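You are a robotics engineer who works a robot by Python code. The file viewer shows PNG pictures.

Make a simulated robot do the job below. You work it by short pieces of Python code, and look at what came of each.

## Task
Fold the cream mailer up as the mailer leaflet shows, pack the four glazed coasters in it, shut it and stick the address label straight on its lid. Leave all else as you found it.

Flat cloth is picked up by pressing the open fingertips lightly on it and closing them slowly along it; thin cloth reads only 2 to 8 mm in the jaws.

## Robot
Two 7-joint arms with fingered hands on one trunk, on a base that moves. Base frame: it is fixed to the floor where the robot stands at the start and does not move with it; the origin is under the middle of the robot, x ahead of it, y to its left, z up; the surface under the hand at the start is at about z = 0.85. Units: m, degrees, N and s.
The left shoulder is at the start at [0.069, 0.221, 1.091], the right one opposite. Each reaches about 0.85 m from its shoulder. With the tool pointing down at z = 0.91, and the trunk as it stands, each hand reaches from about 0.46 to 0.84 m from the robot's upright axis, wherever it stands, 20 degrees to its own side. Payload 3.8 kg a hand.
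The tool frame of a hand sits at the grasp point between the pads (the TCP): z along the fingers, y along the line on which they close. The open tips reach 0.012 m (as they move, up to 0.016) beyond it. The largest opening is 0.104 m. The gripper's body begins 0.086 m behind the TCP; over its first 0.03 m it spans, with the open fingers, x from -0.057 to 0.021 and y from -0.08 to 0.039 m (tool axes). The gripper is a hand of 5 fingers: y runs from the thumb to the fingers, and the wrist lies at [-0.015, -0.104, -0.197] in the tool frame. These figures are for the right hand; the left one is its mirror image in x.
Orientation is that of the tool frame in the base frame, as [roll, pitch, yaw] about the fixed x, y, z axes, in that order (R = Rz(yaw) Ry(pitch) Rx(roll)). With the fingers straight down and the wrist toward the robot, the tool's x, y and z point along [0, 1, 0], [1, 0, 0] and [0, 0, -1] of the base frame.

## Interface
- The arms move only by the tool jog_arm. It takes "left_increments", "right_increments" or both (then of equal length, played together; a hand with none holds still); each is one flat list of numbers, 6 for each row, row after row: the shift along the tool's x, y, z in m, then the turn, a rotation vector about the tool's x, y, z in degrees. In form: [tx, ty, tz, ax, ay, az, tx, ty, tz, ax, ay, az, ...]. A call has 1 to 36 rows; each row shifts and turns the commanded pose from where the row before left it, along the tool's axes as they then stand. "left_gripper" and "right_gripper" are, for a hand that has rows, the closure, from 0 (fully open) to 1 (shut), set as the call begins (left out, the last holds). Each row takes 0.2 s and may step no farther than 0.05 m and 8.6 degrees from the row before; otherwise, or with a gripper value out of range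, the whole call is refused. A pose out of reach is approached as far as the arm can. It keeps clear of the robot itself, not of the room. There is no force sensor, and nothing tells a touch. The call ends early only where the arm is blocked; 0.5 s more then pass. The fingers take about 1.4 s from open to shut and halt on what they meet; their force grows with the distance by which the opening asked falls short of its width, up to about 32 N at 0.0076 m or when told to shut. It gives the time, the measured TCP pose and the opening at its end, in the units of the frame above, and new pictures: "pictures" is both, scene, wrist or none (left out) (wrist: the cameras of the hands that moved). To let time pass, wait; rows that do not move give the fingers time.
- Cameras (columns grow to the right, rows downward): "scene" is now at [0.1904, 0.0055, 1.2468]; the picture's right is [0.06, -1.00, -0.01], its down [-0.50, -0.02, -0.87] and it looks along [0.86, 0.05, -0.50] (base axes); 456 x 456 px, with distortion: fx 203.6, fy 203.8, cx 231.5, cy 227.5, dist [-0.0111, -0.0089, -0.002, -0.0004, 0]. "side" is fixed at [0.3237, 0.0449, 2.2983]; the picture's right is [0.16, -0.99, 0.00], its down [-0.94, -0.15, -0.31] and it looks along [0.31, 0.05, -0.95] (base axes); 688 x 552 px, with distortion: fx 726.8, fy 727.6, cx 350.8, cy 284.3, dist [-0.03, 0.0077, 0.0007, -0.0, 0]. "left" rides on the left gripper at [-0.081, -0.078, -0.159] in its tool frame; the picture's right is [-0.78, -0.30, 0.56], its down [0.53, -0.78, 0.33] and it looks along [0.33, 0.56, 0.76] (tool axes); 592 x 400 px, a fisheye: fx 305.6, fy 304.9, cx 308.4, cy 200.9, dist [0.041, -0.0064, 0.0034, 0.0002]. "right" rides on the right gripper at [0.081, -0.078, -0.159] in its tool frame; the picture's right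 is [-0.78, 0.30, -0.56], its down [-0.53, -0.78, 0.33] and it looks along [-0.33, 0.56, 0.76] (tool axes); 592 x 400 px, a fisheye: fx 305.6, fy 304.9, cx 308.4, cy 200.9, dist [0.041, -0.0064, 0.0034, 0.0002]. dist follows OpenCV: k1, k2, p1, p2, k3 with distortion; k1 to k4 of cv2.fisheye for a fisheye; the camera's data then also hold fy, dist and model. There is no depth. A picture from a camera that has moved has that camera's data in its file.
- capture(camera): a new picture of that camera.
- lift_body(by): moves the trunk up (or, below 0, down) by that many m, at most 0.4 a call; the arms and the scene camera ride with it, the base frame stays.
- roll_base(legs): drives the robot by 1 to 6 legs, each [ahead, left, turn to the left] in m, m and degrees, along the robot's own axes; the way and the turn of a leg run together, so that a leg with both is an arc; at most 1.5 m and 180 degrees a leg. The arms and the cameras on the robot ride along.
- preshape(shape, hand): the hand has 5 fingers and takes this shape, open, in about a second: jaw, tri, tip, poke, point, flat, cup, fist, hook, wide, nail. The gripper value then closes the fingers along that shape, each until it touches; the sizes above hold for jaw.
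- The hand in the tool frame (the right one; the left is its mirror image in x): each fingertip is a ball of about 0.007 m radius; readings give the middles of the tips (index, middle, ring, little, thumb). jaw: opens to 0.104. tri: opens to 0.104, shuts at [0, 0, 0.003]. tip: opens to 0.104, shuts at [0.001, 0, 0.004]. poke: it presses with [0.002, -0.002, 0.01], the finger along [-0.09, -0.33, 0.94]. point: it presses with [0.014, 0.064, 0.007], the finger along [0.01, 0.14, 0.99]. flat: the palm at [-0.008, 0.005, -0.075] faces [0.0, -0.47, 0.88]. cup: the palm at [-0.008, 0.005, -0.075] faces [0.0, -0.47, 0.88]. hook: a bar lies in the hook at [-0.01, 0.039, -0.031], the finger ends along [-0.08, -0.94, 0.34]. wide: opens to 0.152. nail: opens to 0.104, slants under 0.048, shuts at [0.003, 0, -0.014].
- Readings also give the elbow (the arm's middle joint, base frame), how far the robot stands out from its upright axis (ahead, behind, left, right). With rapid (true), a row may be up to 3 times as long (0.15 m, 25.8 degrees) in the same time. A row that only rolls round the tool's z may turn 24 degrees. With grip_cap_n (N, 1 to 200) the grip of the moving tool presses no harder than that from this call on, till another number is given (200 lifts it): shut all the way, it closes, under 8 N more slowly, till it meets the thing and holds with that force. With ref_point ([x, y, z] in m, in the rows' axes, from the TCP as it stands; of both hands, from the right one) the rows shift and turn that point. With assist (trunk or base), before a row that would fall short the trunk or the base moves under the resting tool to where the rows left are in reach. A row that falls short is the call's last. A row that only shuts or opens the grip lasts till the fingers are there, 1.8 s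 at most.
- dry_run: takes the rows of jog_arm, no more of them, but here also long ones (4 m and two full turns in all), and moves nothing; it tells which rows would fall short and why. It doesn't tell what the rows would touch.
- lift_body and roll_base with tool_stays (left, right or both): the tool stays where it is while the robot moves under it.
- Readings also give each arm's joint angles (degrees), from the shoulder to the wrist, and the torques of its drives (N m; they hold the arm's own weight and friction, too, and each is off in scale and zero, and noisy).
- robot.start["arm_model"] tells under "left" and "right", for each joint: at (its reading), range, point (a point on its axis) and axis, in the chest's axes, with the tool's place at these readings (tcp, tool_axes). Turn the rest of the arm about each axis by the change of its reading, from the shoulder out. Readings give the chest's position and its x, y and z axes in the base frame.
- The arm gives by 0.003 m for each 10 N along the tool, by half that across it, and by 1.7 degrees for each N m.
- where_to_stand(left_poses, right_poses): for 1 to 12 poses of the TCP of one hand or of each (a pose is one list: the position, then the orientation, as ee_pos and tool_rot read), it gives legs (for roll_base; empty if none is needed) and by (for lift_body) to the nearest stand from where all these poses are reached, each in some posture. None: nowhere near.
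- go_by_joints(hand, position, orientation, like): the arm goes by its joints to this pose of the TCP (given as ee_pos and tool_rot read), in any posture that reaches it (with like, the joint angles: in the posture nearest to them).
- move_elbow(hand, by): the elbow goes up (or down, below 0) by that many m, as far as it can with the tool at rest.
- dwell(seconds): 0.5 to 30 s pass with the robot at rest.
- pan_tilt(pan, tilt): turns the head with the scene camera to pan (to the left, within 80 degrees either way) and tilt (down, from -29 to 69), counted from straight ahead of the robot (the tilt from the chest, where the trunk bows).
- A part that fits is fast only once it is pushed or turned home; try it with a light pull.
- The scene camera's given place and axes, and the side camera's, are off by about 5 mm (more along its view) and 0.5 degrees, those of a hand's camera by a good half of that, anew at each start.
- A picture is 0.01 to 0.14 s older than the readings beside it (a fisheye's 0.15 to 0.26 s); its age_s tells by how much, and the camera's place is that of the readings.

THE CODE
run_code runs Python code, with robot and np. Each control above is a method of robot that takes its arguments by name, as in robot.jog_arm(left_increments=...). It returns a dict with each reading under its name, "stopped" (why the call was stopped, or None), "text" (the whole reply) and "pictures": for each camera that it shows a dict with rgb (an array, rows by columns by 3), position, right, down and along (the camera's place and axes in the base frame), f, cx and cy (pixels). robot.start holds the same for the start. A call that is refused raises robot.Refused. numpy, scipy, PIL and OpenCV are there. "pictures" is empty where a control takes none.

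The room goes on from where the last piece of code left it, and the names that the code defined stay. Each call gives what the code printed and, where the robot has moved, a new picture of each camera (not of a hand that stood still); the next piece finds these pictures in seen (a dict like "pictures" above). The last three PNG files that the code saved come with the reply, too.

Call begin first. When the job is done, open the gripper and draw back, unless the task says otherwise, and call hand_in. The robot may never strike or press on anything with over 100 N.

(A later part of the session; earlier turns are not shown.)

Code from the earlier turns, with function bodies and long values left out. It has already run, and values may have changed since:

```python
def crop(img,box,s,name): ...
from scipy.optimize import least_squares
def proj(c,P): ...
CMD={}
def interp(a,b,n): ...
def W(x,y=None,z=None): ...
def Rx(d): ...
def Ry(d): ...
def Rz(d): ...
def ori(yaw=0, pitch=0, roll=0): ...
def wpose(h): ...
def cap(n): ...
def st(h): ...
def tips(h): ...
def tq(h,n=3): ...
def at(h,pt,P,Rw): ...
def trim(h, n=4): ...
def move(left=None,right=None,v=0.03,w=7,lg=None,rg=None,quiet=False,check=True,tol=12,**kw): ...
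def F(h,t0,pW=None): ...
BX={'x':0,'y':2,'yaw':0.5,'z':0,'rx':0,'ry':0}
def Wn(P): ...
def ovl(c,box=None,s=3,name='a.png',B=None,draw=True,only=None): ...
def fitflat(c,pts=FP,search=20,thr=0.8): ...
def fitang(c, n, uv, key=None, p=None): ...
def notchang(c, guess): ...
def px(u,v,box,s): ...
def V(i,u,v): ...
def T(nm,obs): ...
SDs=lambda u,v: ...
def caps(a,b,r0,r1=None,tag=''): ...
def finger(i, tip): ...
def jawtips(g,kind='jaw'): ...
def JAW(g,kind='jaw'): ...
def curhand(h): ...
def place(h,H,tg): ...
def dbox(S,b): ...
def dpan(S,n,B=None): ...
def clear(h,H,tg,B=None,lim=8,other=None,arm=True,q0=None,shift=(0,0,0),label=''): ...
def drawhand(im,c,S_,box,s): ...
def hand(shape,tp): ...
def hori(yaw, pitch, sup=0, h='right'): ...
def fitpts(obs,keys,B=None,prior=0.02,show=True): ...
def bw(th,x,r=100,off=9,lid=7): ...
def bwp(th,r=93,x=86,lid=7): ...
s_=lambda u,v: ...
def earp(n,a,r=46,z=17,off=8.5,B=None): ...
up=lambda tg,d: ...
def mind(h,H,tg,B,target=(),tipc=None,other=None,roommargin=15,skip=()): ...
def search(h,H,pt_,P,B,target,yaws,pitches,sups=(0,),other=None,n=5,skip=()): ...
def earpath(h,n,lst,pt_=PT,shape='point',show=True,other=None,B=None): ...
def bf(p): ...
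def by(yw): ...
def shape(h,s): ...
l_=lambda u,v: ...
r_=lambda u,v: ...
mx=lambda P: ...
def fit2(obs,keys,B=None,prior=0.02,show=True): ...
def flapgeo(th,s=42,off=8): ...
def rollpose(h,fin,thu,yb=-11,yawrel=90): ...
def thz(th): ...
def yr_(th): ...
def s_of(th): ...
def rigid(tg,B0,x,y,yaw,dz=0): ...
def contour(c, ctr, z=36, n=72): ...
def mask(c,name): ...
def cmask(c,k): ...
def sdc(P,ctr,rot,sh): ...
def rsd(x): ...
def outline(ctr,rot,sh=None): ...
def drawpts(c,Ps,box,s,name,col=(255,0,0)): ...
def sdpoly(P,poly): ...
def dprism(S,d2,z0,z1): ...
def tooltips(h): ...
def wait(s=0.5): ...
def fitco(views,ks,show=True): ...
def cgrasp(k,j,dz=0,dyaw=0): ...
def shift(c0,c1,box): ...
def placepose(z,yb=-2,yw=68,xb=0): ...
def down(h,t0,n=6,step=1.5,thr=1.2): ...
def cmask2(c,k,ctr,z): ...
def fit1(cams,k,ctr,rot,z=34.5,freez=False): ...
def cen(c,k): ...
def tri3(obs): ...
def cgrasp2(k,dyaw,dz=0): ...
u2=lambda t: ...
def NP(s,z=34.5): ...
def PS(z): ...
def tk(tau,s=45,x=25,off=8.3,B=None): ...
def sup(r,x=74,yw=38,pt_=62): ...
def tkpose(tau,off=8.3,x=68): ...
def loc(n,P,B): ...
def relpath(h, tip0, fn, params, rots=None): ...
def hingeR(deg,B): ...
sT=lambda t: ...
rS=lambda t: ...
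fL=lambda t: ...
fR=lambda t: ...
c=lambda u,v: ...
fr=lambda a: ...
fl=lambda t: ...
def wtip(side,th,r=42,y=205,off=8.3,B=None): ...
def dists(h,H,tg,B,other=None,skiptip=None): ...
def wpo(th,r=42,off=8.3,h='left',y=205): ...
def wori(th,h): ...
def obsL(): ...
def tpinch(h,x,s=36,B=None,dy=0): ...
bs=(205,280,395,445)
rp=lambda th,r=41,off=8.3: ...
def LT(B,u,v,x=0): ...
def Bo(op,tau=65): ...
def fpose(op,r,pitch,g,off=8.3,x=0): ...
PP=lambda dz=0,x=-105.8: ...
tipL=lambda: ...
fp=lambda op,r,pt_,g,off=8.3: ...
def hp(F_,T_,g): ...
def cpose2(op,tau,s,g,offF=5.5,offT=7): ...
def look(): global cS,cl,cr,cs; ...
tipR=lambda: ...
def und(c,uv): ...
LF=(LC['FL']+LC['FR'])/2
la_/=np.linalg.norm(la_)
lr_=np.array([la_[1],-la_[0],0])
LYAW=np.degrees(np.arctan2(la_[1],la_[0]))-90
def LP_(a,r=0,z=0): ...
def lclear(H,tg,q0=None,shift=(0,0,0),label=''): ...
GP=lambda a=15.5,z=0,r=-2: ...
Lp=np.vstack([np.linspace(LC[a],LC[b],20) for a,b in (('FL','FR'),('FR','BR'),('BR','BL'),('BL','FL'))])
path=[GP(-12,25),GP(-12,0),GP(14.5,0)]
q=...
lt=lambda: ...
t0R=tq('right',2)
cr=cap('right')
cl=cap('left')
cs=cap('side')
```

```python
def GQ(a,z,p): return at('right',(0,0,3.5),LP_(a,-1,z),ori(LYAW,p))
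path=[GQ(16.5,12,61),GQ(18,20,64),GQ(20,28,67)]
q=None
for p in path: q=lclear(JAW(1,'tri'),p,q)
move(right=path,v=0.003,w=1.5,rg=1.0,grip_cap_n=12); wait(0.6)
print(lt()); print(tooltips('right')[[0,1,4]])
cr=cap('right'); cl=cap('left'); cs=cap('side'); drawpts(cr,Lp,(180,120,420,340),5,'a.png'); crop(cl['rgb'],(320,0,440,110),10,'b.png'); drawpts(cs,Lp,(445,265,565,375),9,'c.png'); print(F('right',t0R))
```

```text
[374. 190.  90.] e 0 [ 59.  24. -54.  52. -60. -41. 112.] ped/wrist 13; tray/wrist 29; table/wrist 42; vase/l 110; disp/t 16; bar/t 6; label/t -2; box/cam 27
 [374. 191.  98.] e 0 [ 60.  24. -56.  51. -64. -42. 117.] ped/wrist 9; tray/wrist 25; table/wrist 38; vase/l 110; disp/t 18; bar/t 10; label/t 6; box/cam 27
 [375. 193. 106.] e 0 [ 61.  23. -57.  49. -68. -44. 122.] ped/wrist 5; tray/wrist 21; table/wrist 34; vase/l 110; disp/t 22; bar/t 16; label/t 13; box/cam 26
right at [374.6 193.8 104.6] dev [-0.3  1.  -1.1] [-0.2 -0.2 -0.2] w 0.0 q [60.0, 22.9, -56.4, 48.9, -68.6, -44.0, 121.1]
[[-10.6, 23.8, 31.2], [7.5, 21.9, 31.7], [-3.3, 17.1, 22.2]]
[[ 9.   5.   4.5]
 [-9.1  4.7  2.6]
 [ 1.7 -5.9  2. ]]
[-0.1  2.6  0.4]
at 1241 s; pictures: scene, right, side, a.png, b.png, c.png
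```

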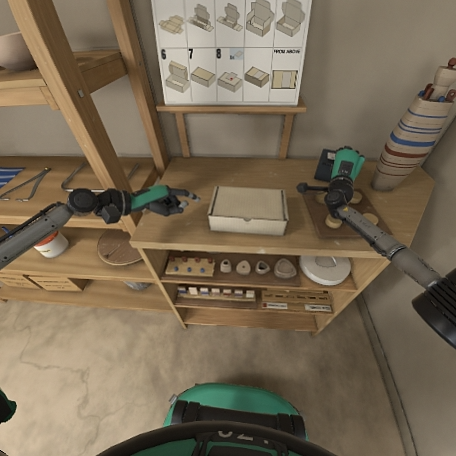

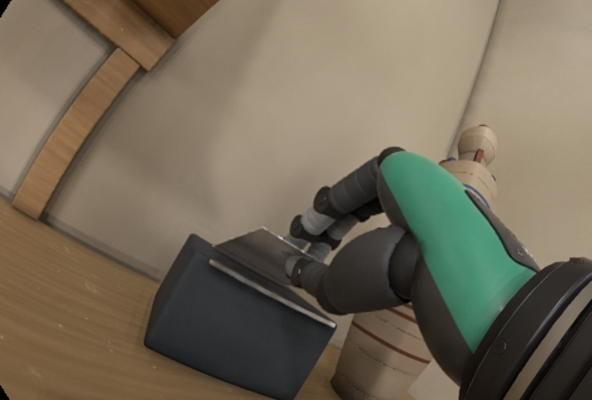

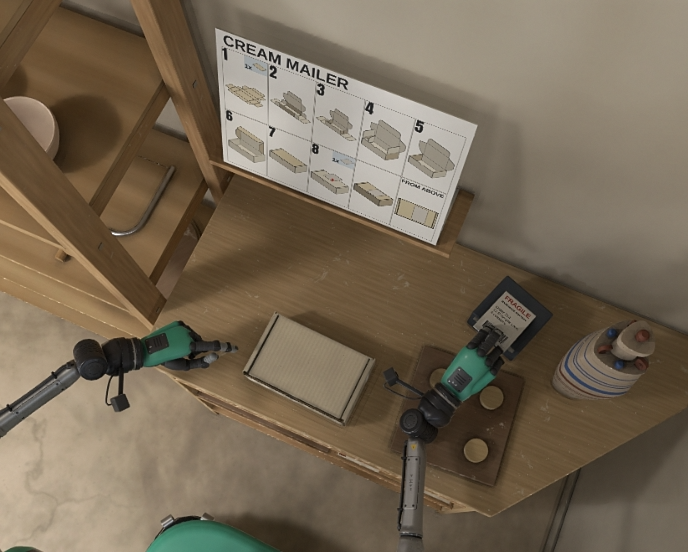

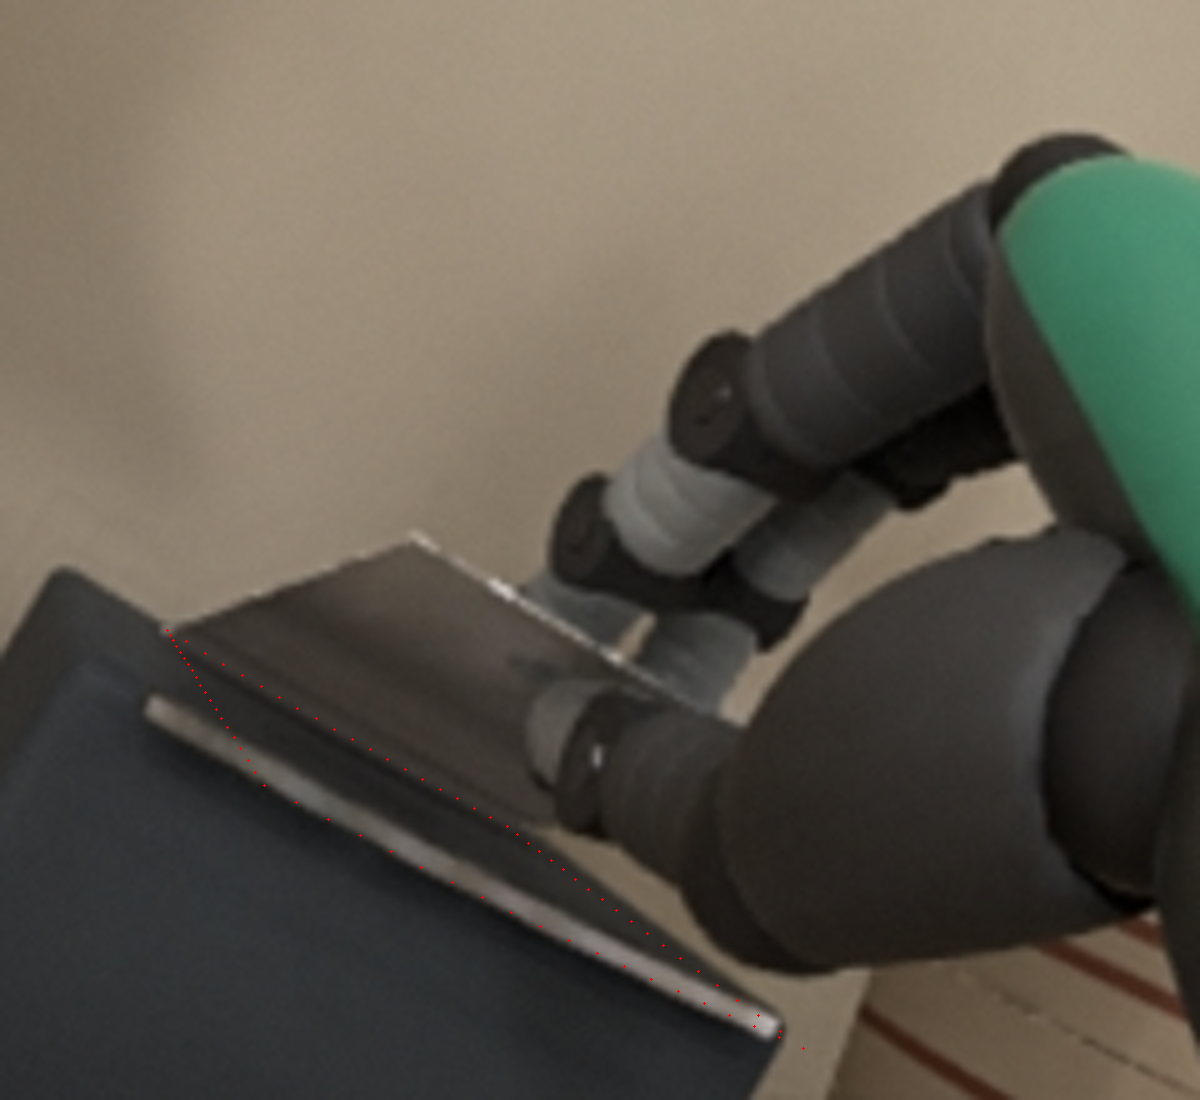

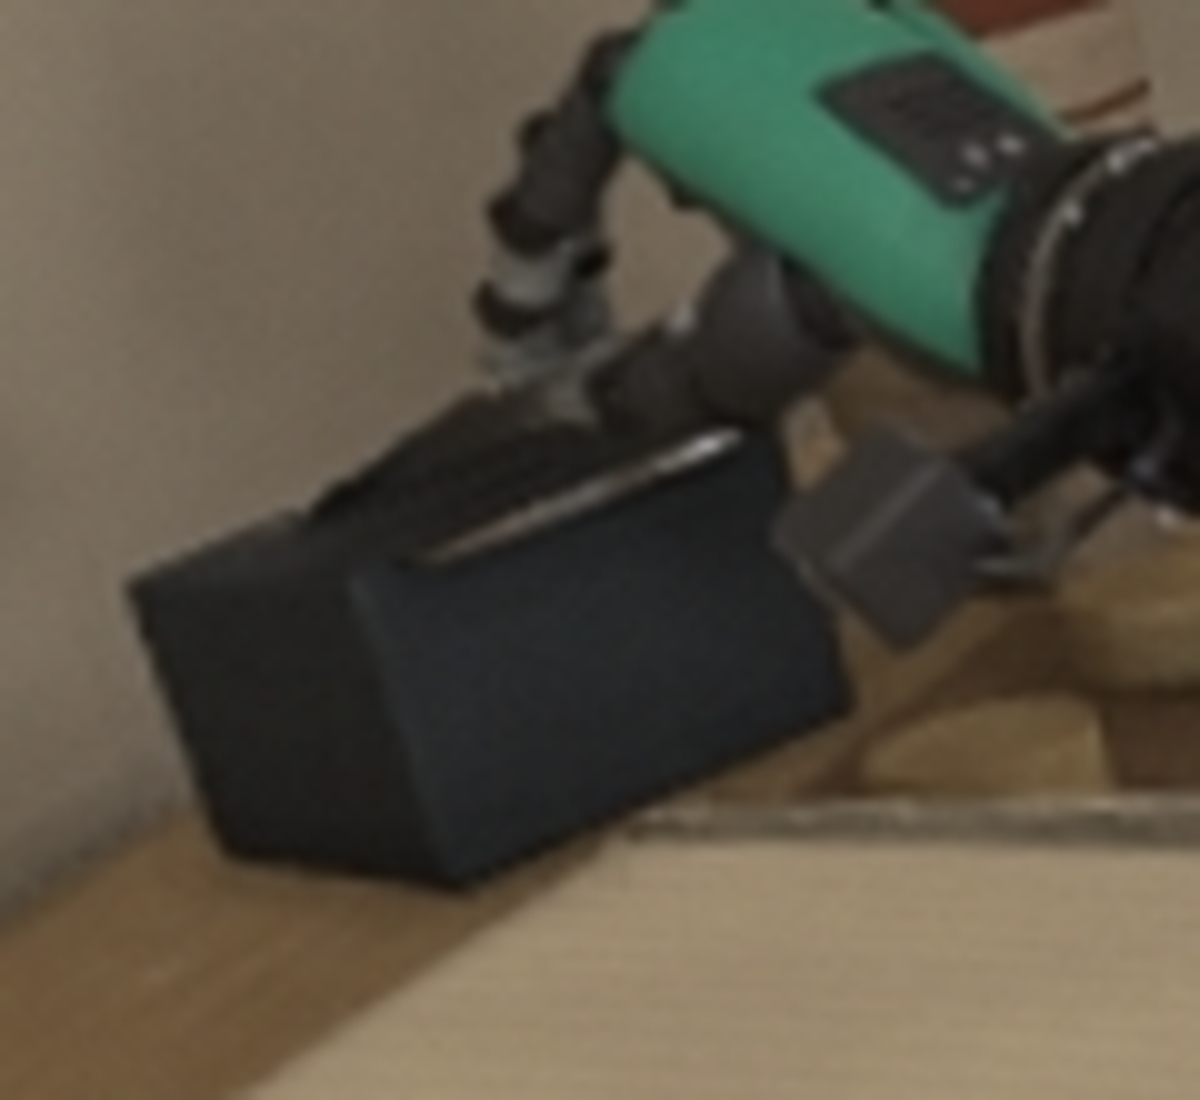

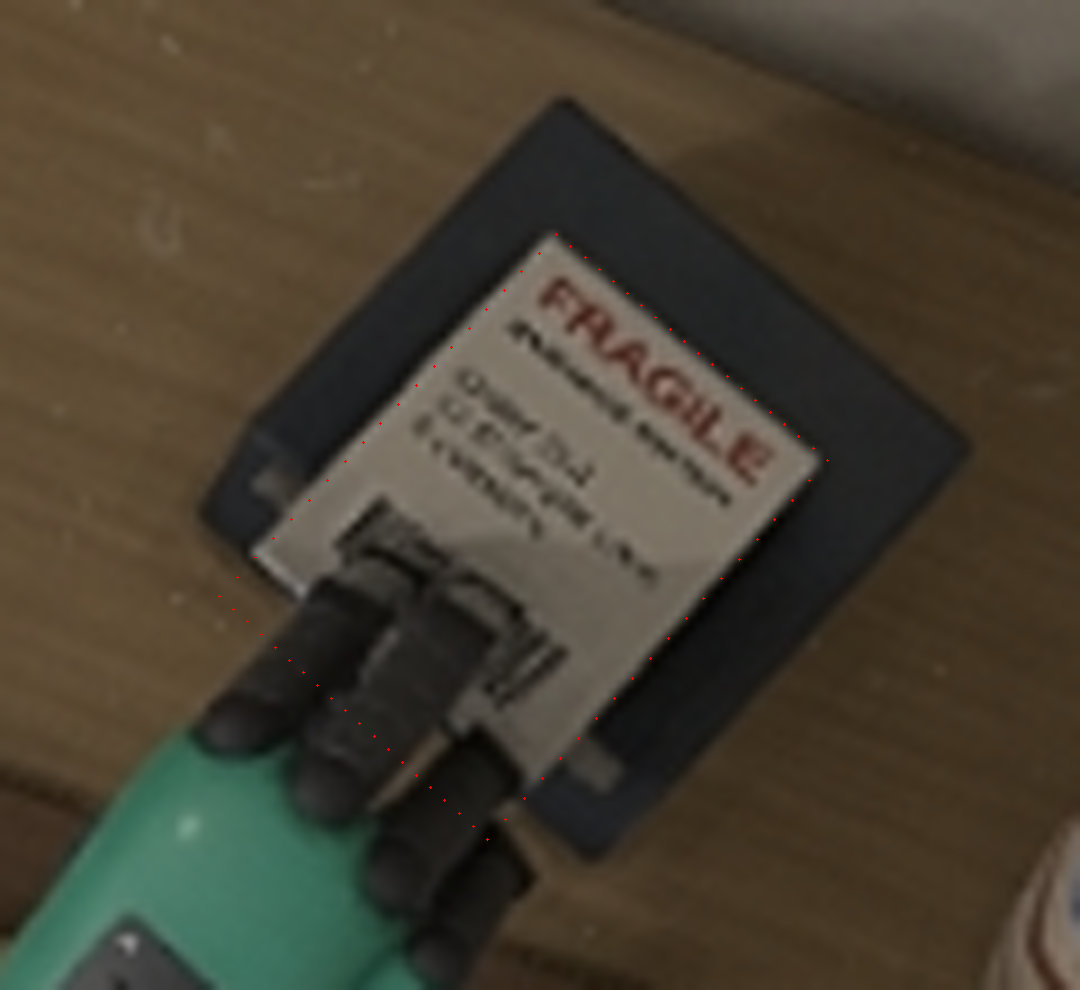

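```python
for a,z,p in [(21,36,69),(22,44,71),(22,54,73),(21,66,75)]:
    move(right=GQ(a,z,p),v=0.003,w=1.5,quiet=True); print(lt(),F('right',t0R))
wait(0.6); print(tooltips('right')[[0,1,4]])
cr=cap('right'); cl=cap('left'); cs=cap('side'); drawpts(cr,Lp,(160,140,400,380),5,'a.png'); crop(cl['rgb'],(320,0,440,110),10,'b.png'); drawpts(cs,Lp,(445,265,565,375),9,'c.png')
```

```text
[[-10.8, 22.5, 38.7], [6.1, 21.4, 40.3], [-2.4, 16.2, 30.4]] [-0.2  3.2 -0.5]
[[-9.3, 24.3, 48.8], [7.9, 24.1, 50.7], [-0.8, 18.4, 40.3]] [ 0.5  4.8 -0.1]
[[-9.2, 23.4, 56.2], [8.0, 23.1, 58.0], [-0.8, 17.8, 47.5]] [ 0.2  3.2 -0.3]
[[-10.1, 24.9, 68.5], [7.1, 24.6, 70.4], [-1.7, 19.7, 59.6]] [ 0.   3.4 -0.1]
[[ 7.3  4.4  3.8]
 [-8.4  3.8  3.4]
 [ 0.6 -5.   1.7]]
at 1246 s; pictures: scene, right, side, a.png, b.png, c.png
```

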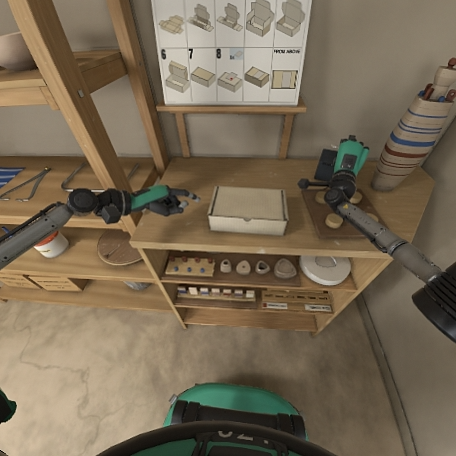

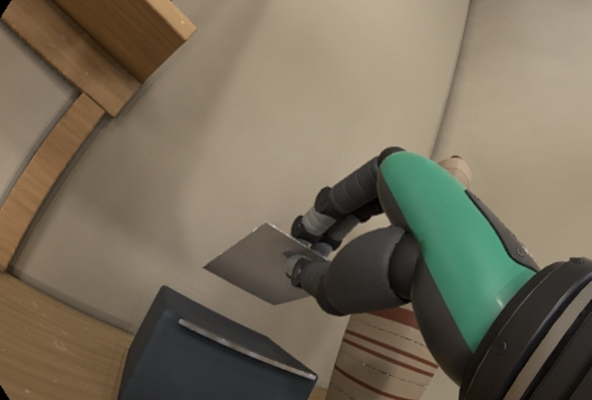

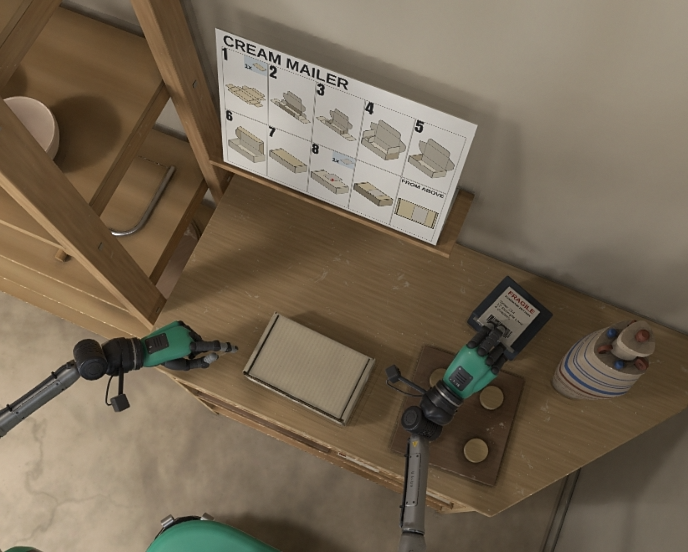

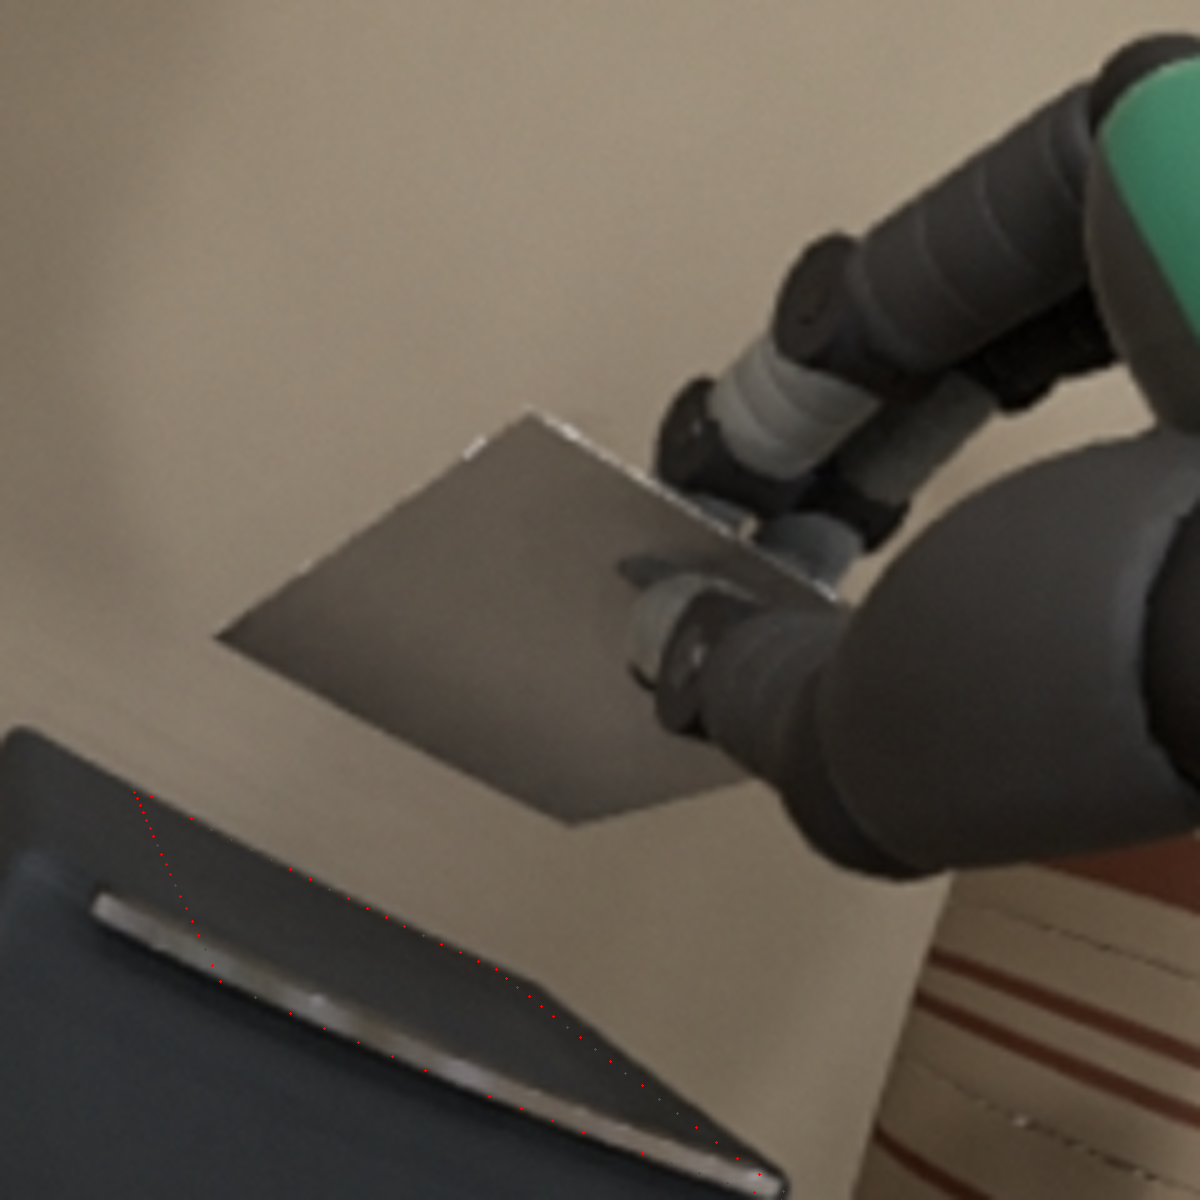

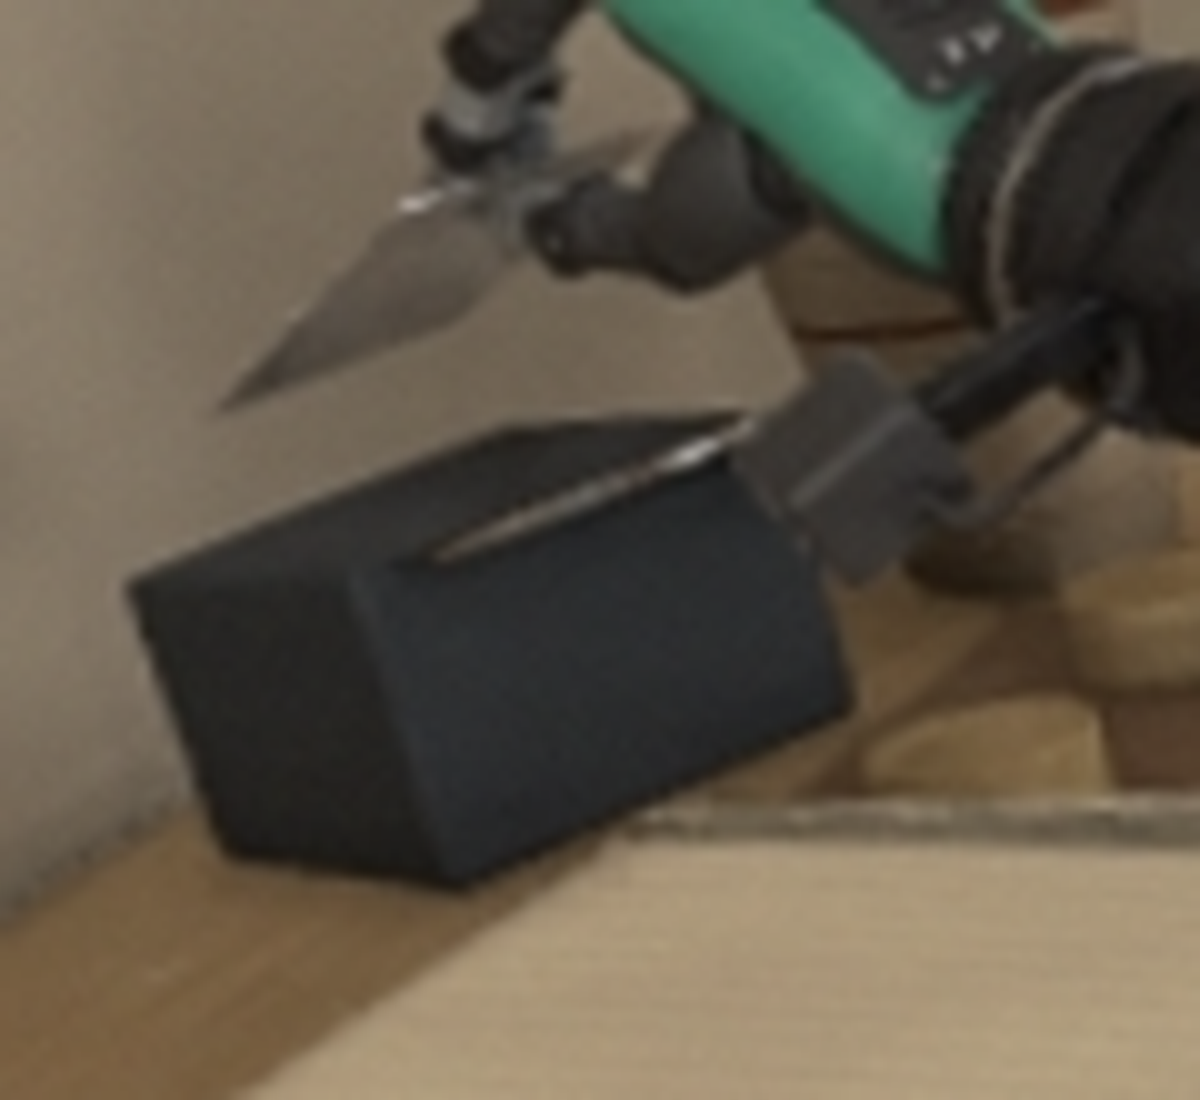

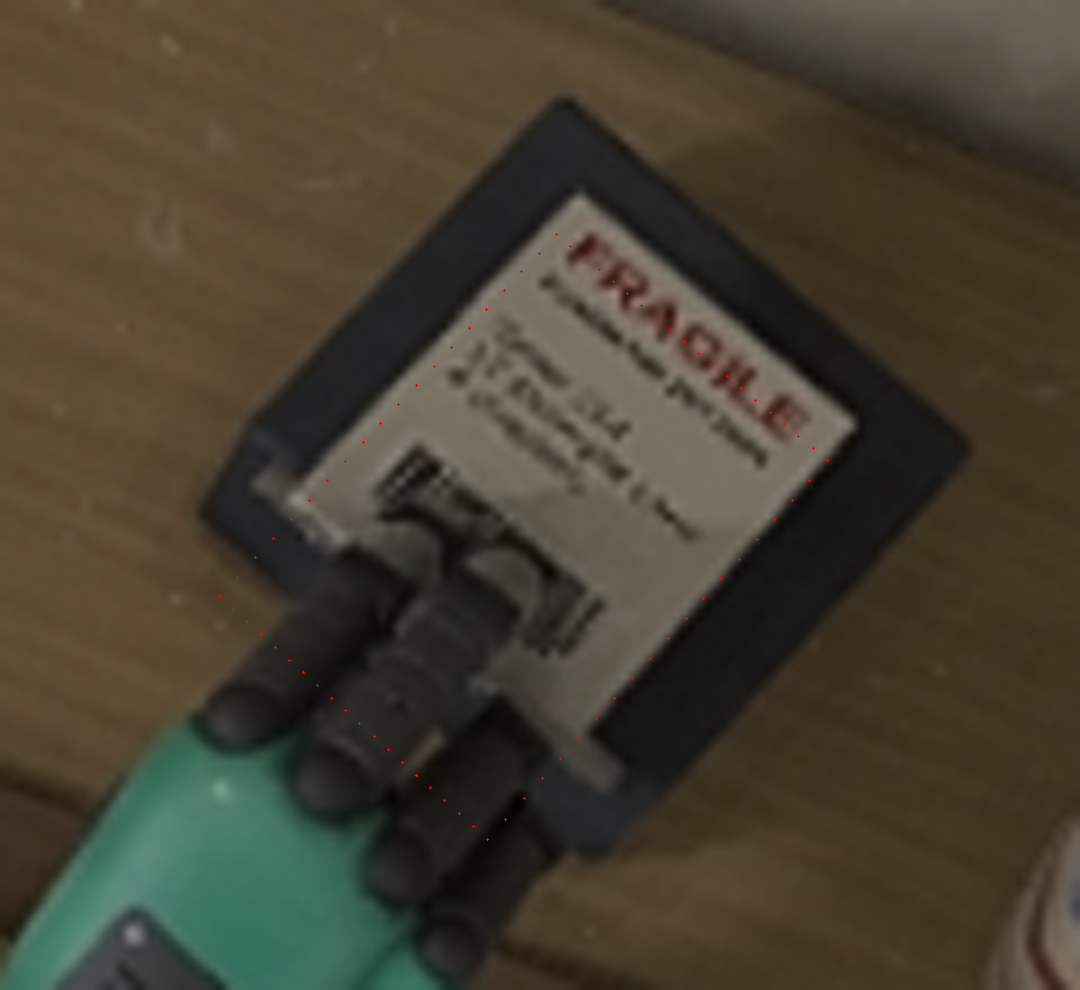

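```python
LW_,LL_=76.5,115.0
LCN={'FL':(-LW_/2,0,0),'FR':(LW_/2,0,0),'BR':(LW_/2,LL_,0),'BL':(-LW_/2,LL_,0)}
def lpts(x): 
    R_=Rz(x[3])@Rx(-x[4])@Ry(x[5]); return {k:np.array(x[:3])+R_@np.array(v) for k,v in LCN.items()},R_
def fitlab(obs,x0,fixed=None):
    def rs(x):
        P,_=lpts(x); r=[]
        for c,k,uv in obs: r+=list(np.ravel(proj(c,W(P[k])))-np.array(uv))
        return np.r_[r,0.01*(x-x0)]
    s=least_squares(rs,np.array(x0,float)); print('x,y,z,yaw,tilt,roll',np.round(s.x,1),np.round(s.fun[:2*len(obs)].reshape(-1,2),1).tolist()); return s.x
obs=[(cr,'FL',px(530,408,(160,140),5)),(cr,'BL',px(214,638,(160,140),5)),(cr,'BR',px(573,827,(160,140),5)),(cs,'BL',px(581,192,(445,265),9)),(cs,'BR',px(857,424,(445,265),9)),(cs,'FL',px(291,500,(445,265),9)),(cl,'BL',px(218,412,(320,0),10))]
xl=fitlab(obs,[372,182,148,-18,20,0])
p_,R_=wpose('right'); P,Rl=lpts(xl); print({k:np.round((v-p_)@R_,1).tolist() for k,v in P.items()})
move(right=[up(CMD['right'],(0,0,20))],v=0.005,rg=1.0,grip_cap_n=8); wait(0.6); print(tooltips('right')[[0,1,4]])
cr=cap('right'); crop(cr['rgb'],(160,140,400,380),5,'a.png')
```

```text
x,y,z,yaw,tilt,roll [373.3 181.7 146.  -17.8  20.3  -0.8] [[0.1, 0.0], [-0.1, 0.2], [0.4, 0.1], [-0.1, 0.6], [0.3, 0.4], [-0.0, 0.0], [-2.4, 0.3]]
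{'FL': [36.0, 0.5, -14.9], 'FR': [-40.4, 1.6, -14.1], 'BR': [-39.4, -9.5, 100.4], 'BL': [37.1, -10.5, 99.6]}
right at [374.8 192.7 162.1] dev [-0.4 -1.  -1.1] [ 0.2 -0.2 -0. ] w 0.0003 q [62.2, 24.4, -56.8, 51.3, -74.2, -47.3, 124.2]
[[ 7.3  4.4  3.8]
 [-8.   5.1  2.5]
 [-0.1 -6.2  1.8]]
at 1247 s; pictures: scene, right, side, a.png
```

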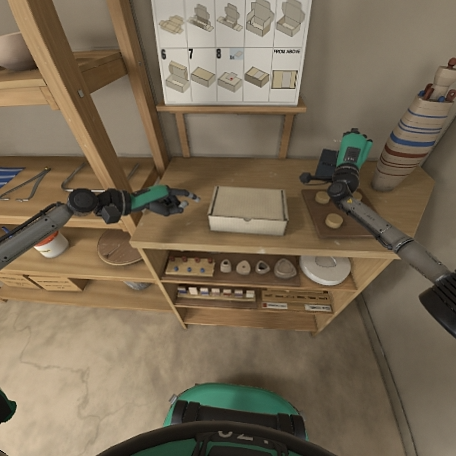

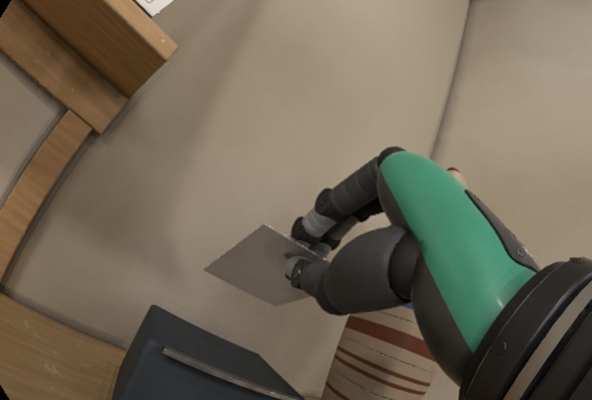

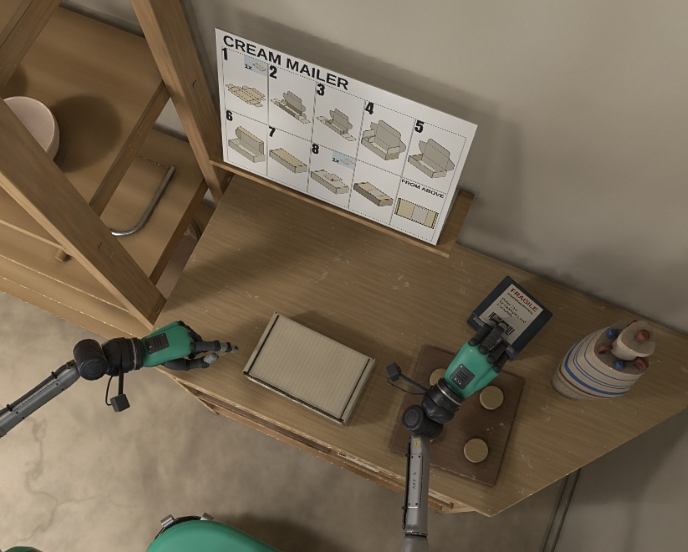

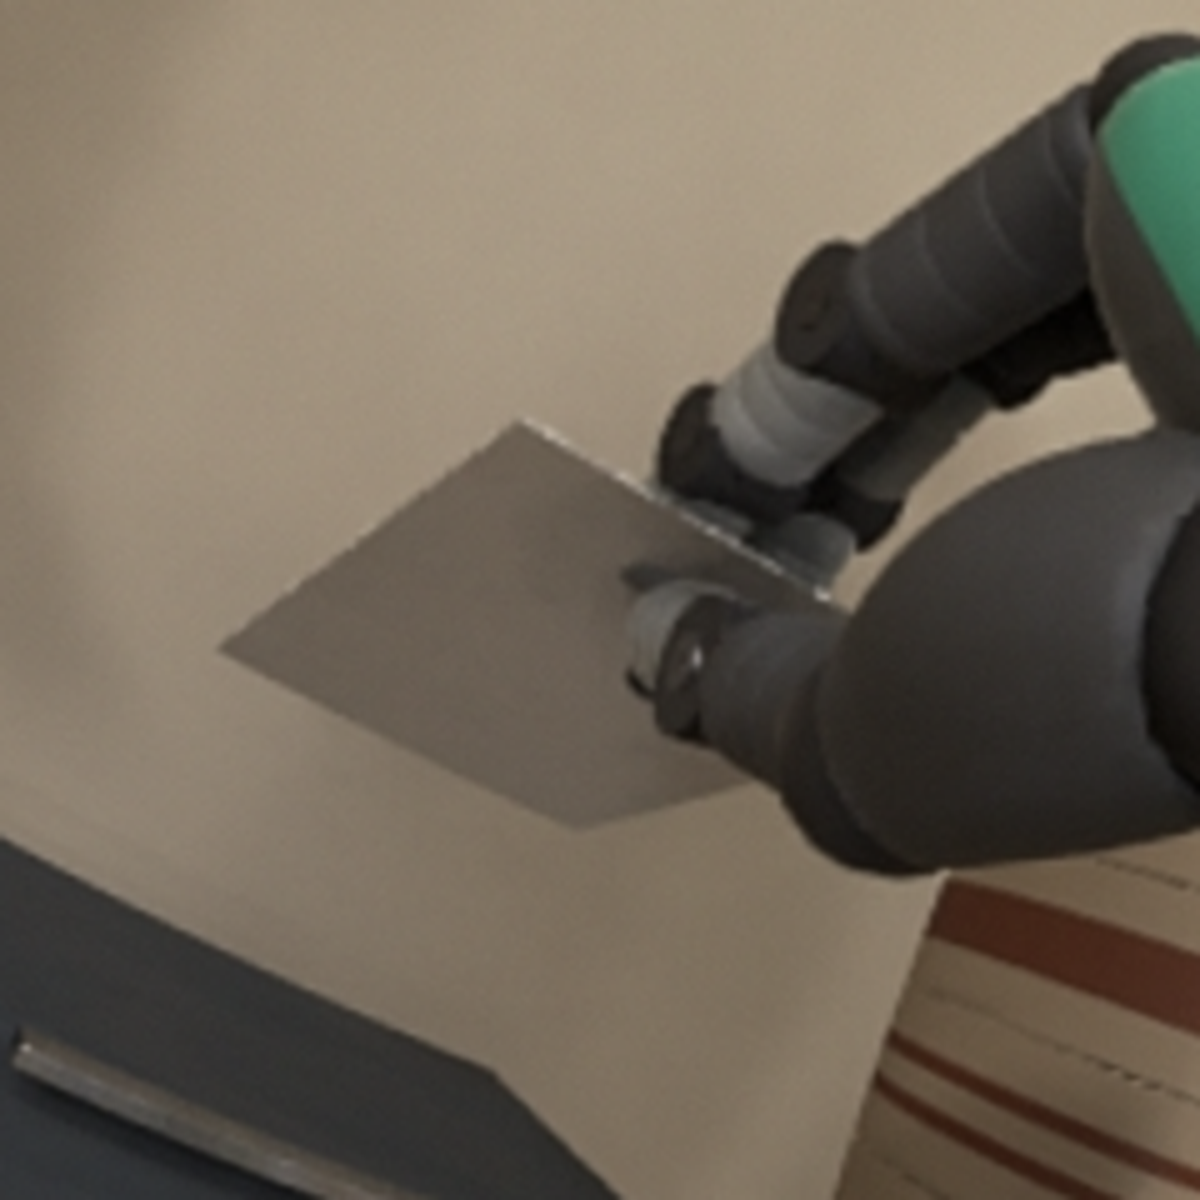

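```python
LT_={k:(v-p_)@R_ for k,v in P.items()}       # label corners in the tool frame
def labpose(tilt,h=0,dx=0,dy=0,dyaw=0,roll=0):
    # tool pose that puts the label's far edge at its place, h above the lid
    ex=LT_['BR']-LT_['BL']; ex/=np.linalg.norm(ex); ey=LT_['BL']-LT_['FL']; ey-=ex*(ex@ey); ey/=np.linalg.norm(ey); M=np.c_[ex,ey,np.cross(ex,ey)]
    Rw=Rz(BX['yaw']+dyaw)@Rx(-tilt)@Ry(roll)@M.T
    return at('right',(LT_['BL']+LT_['BR'])/2,bf((19.6+dx,57.5+dy,67.5+h)),Rw)
for tl in (14,17,20):
    tg=labpose(tl); clear('right',curhand('right'),tg,BX,lim=25,other=place('left',curhand('left'),CMD['left']),label='tilt %d'%tl)
m1=up(CMD['right'],(-40,-110,5)); m2=labpose(17,70); m3=labpose(17,25)
q=None; prev=CMD['right']
for p in [m1,m2,m3]:
    for t in interp(prev,p,3): q=lclear(JAW(1,'tri'),t,q)
    prev=p
move(right=[m1,m2],v=0.012,w=3); move(right=m3,v=0.006); trim('right'); wait(0.5)
cr=cap('right'); cl=cap('left'); cs=cap('side'); cS=cap('scene')
ovl(cs,bs,6,'a.png',BX,draw=False); ovl(cl,(260,0,560,260),4.5,'b.png',BX,draw=False); ovl(cr,(60,140,460,400),4,'c.png',BX,draw=False)
```

```text
tilt 14 r [97, -45, 92] q[37, 21, -71, 92, -87, -72, 108] front/t 0; lid/t 7; tuck/t 7
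tilt 17 r [97, -44, 97] q[37, 22, -70, 95, -83, -70, 105] front/t 7; lid/t 13; tuck/t 13
tilt 20 r [97, -42, 102] q[38, 23, -69, 98, -78, -69, 101] front/t 12; lid/t 18; tuck/t 18
 [362. 157. 165.] e 0 [ 56.  30. -55.  67. -68. -51. 115.] ped/wrist 37; tray/wrist 50; table/wrist 63; vase/l 130; disp/t 91; bar/t 85; label/t 75; box/cam 42
 [348. 120. 167.] e 0 [ 51.  35. -54.  79. -65. -55. 109.] ped/wrist 51; tray/wrist 53; table/wrist 65; vase/m 154; disp/t 118; bar/t 110; label/t 94; box/cam 38
 [335.  84. 168.] e 0 [ 47.  38. -54.  90. -63. -60. 104.] ped/wrist 62; tray/wrist 66; table/wrist 66; vase/m 177; disp/t 150; bar/t 141; label/t 122; box/cam 37
 [256.  41. 168.] e 0 [ 44.  36. -57.  99. -66. -64. 100.] ped/wrist 109; tray/wrist 78; table/wrist 73; vase/m 266; disp/t 208; bar/t 199; label/t 178; box/wrist 44
 [177.  -1. 168.] e 0 [ 42.  31. -62. 104. -70. -67.  97.] ped/l 169; tray/wrist 124; table/wrist 81; vase/m 355; disp/m 273; bar/m 266; label/m 248; box/wrist 58
 [ 97. -44. 167.] e 0 [ 41.  24. -67. 105. -75. -69.  94.] ped/l 228; tray/wrist 187; table/wrist 97; vase/l 441; disp/m 349; bar/m 344; label/m 327; box/t 67
 [ 97. -44. 152.] e 0 [ 40.  24. -68. 103. -76. -69.  96.] ped/l 220; tray/wrist 180; table/wrist 85; vase/l 441; disp/m 345; bar/m 340; label/m 323; box/t 54
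 [ 97. -44. 137.] e 0 [ 40.  24. -69. 101. -78. -70.  99.] ped/l 212; tray/wrist 173; table/wrist 74; vase/l 441; disp/m 342; bar/m 336; label/m 320; box/t 40
 [ 97. -44. 122.] e 0 [ 39.  23. -70.  99. -79. -70. 101.] ped/l 205; tray/l 165; table/wrist 64; vase/l 441; disp/m 339; bar/m 334; label/m 317; box/t 28
right at [ 97.1 -43.8 164.9] dev [-0.2 -0.3 -2.3] [-0.2  0.1 -0.1] w 0.0003 q [41.3, 24.0, -67.8, 105.5, -74.1, -69.5, 93.7]
right at [ 97.4 -44.2 120.4] dev [ 0.  -0.6 -1.8] [-0.2  0.1 -0.1] w 0.0003 q [40.0, 23.6, -71.1, 99.4, -78.5, -71.4, 100.8]
right trim [ 1.7 -0.1 -1.9] [-0.3  0.  -0.1]
at 1261 s; pictures: scene, right, side, a.png, b.png, c.png
```

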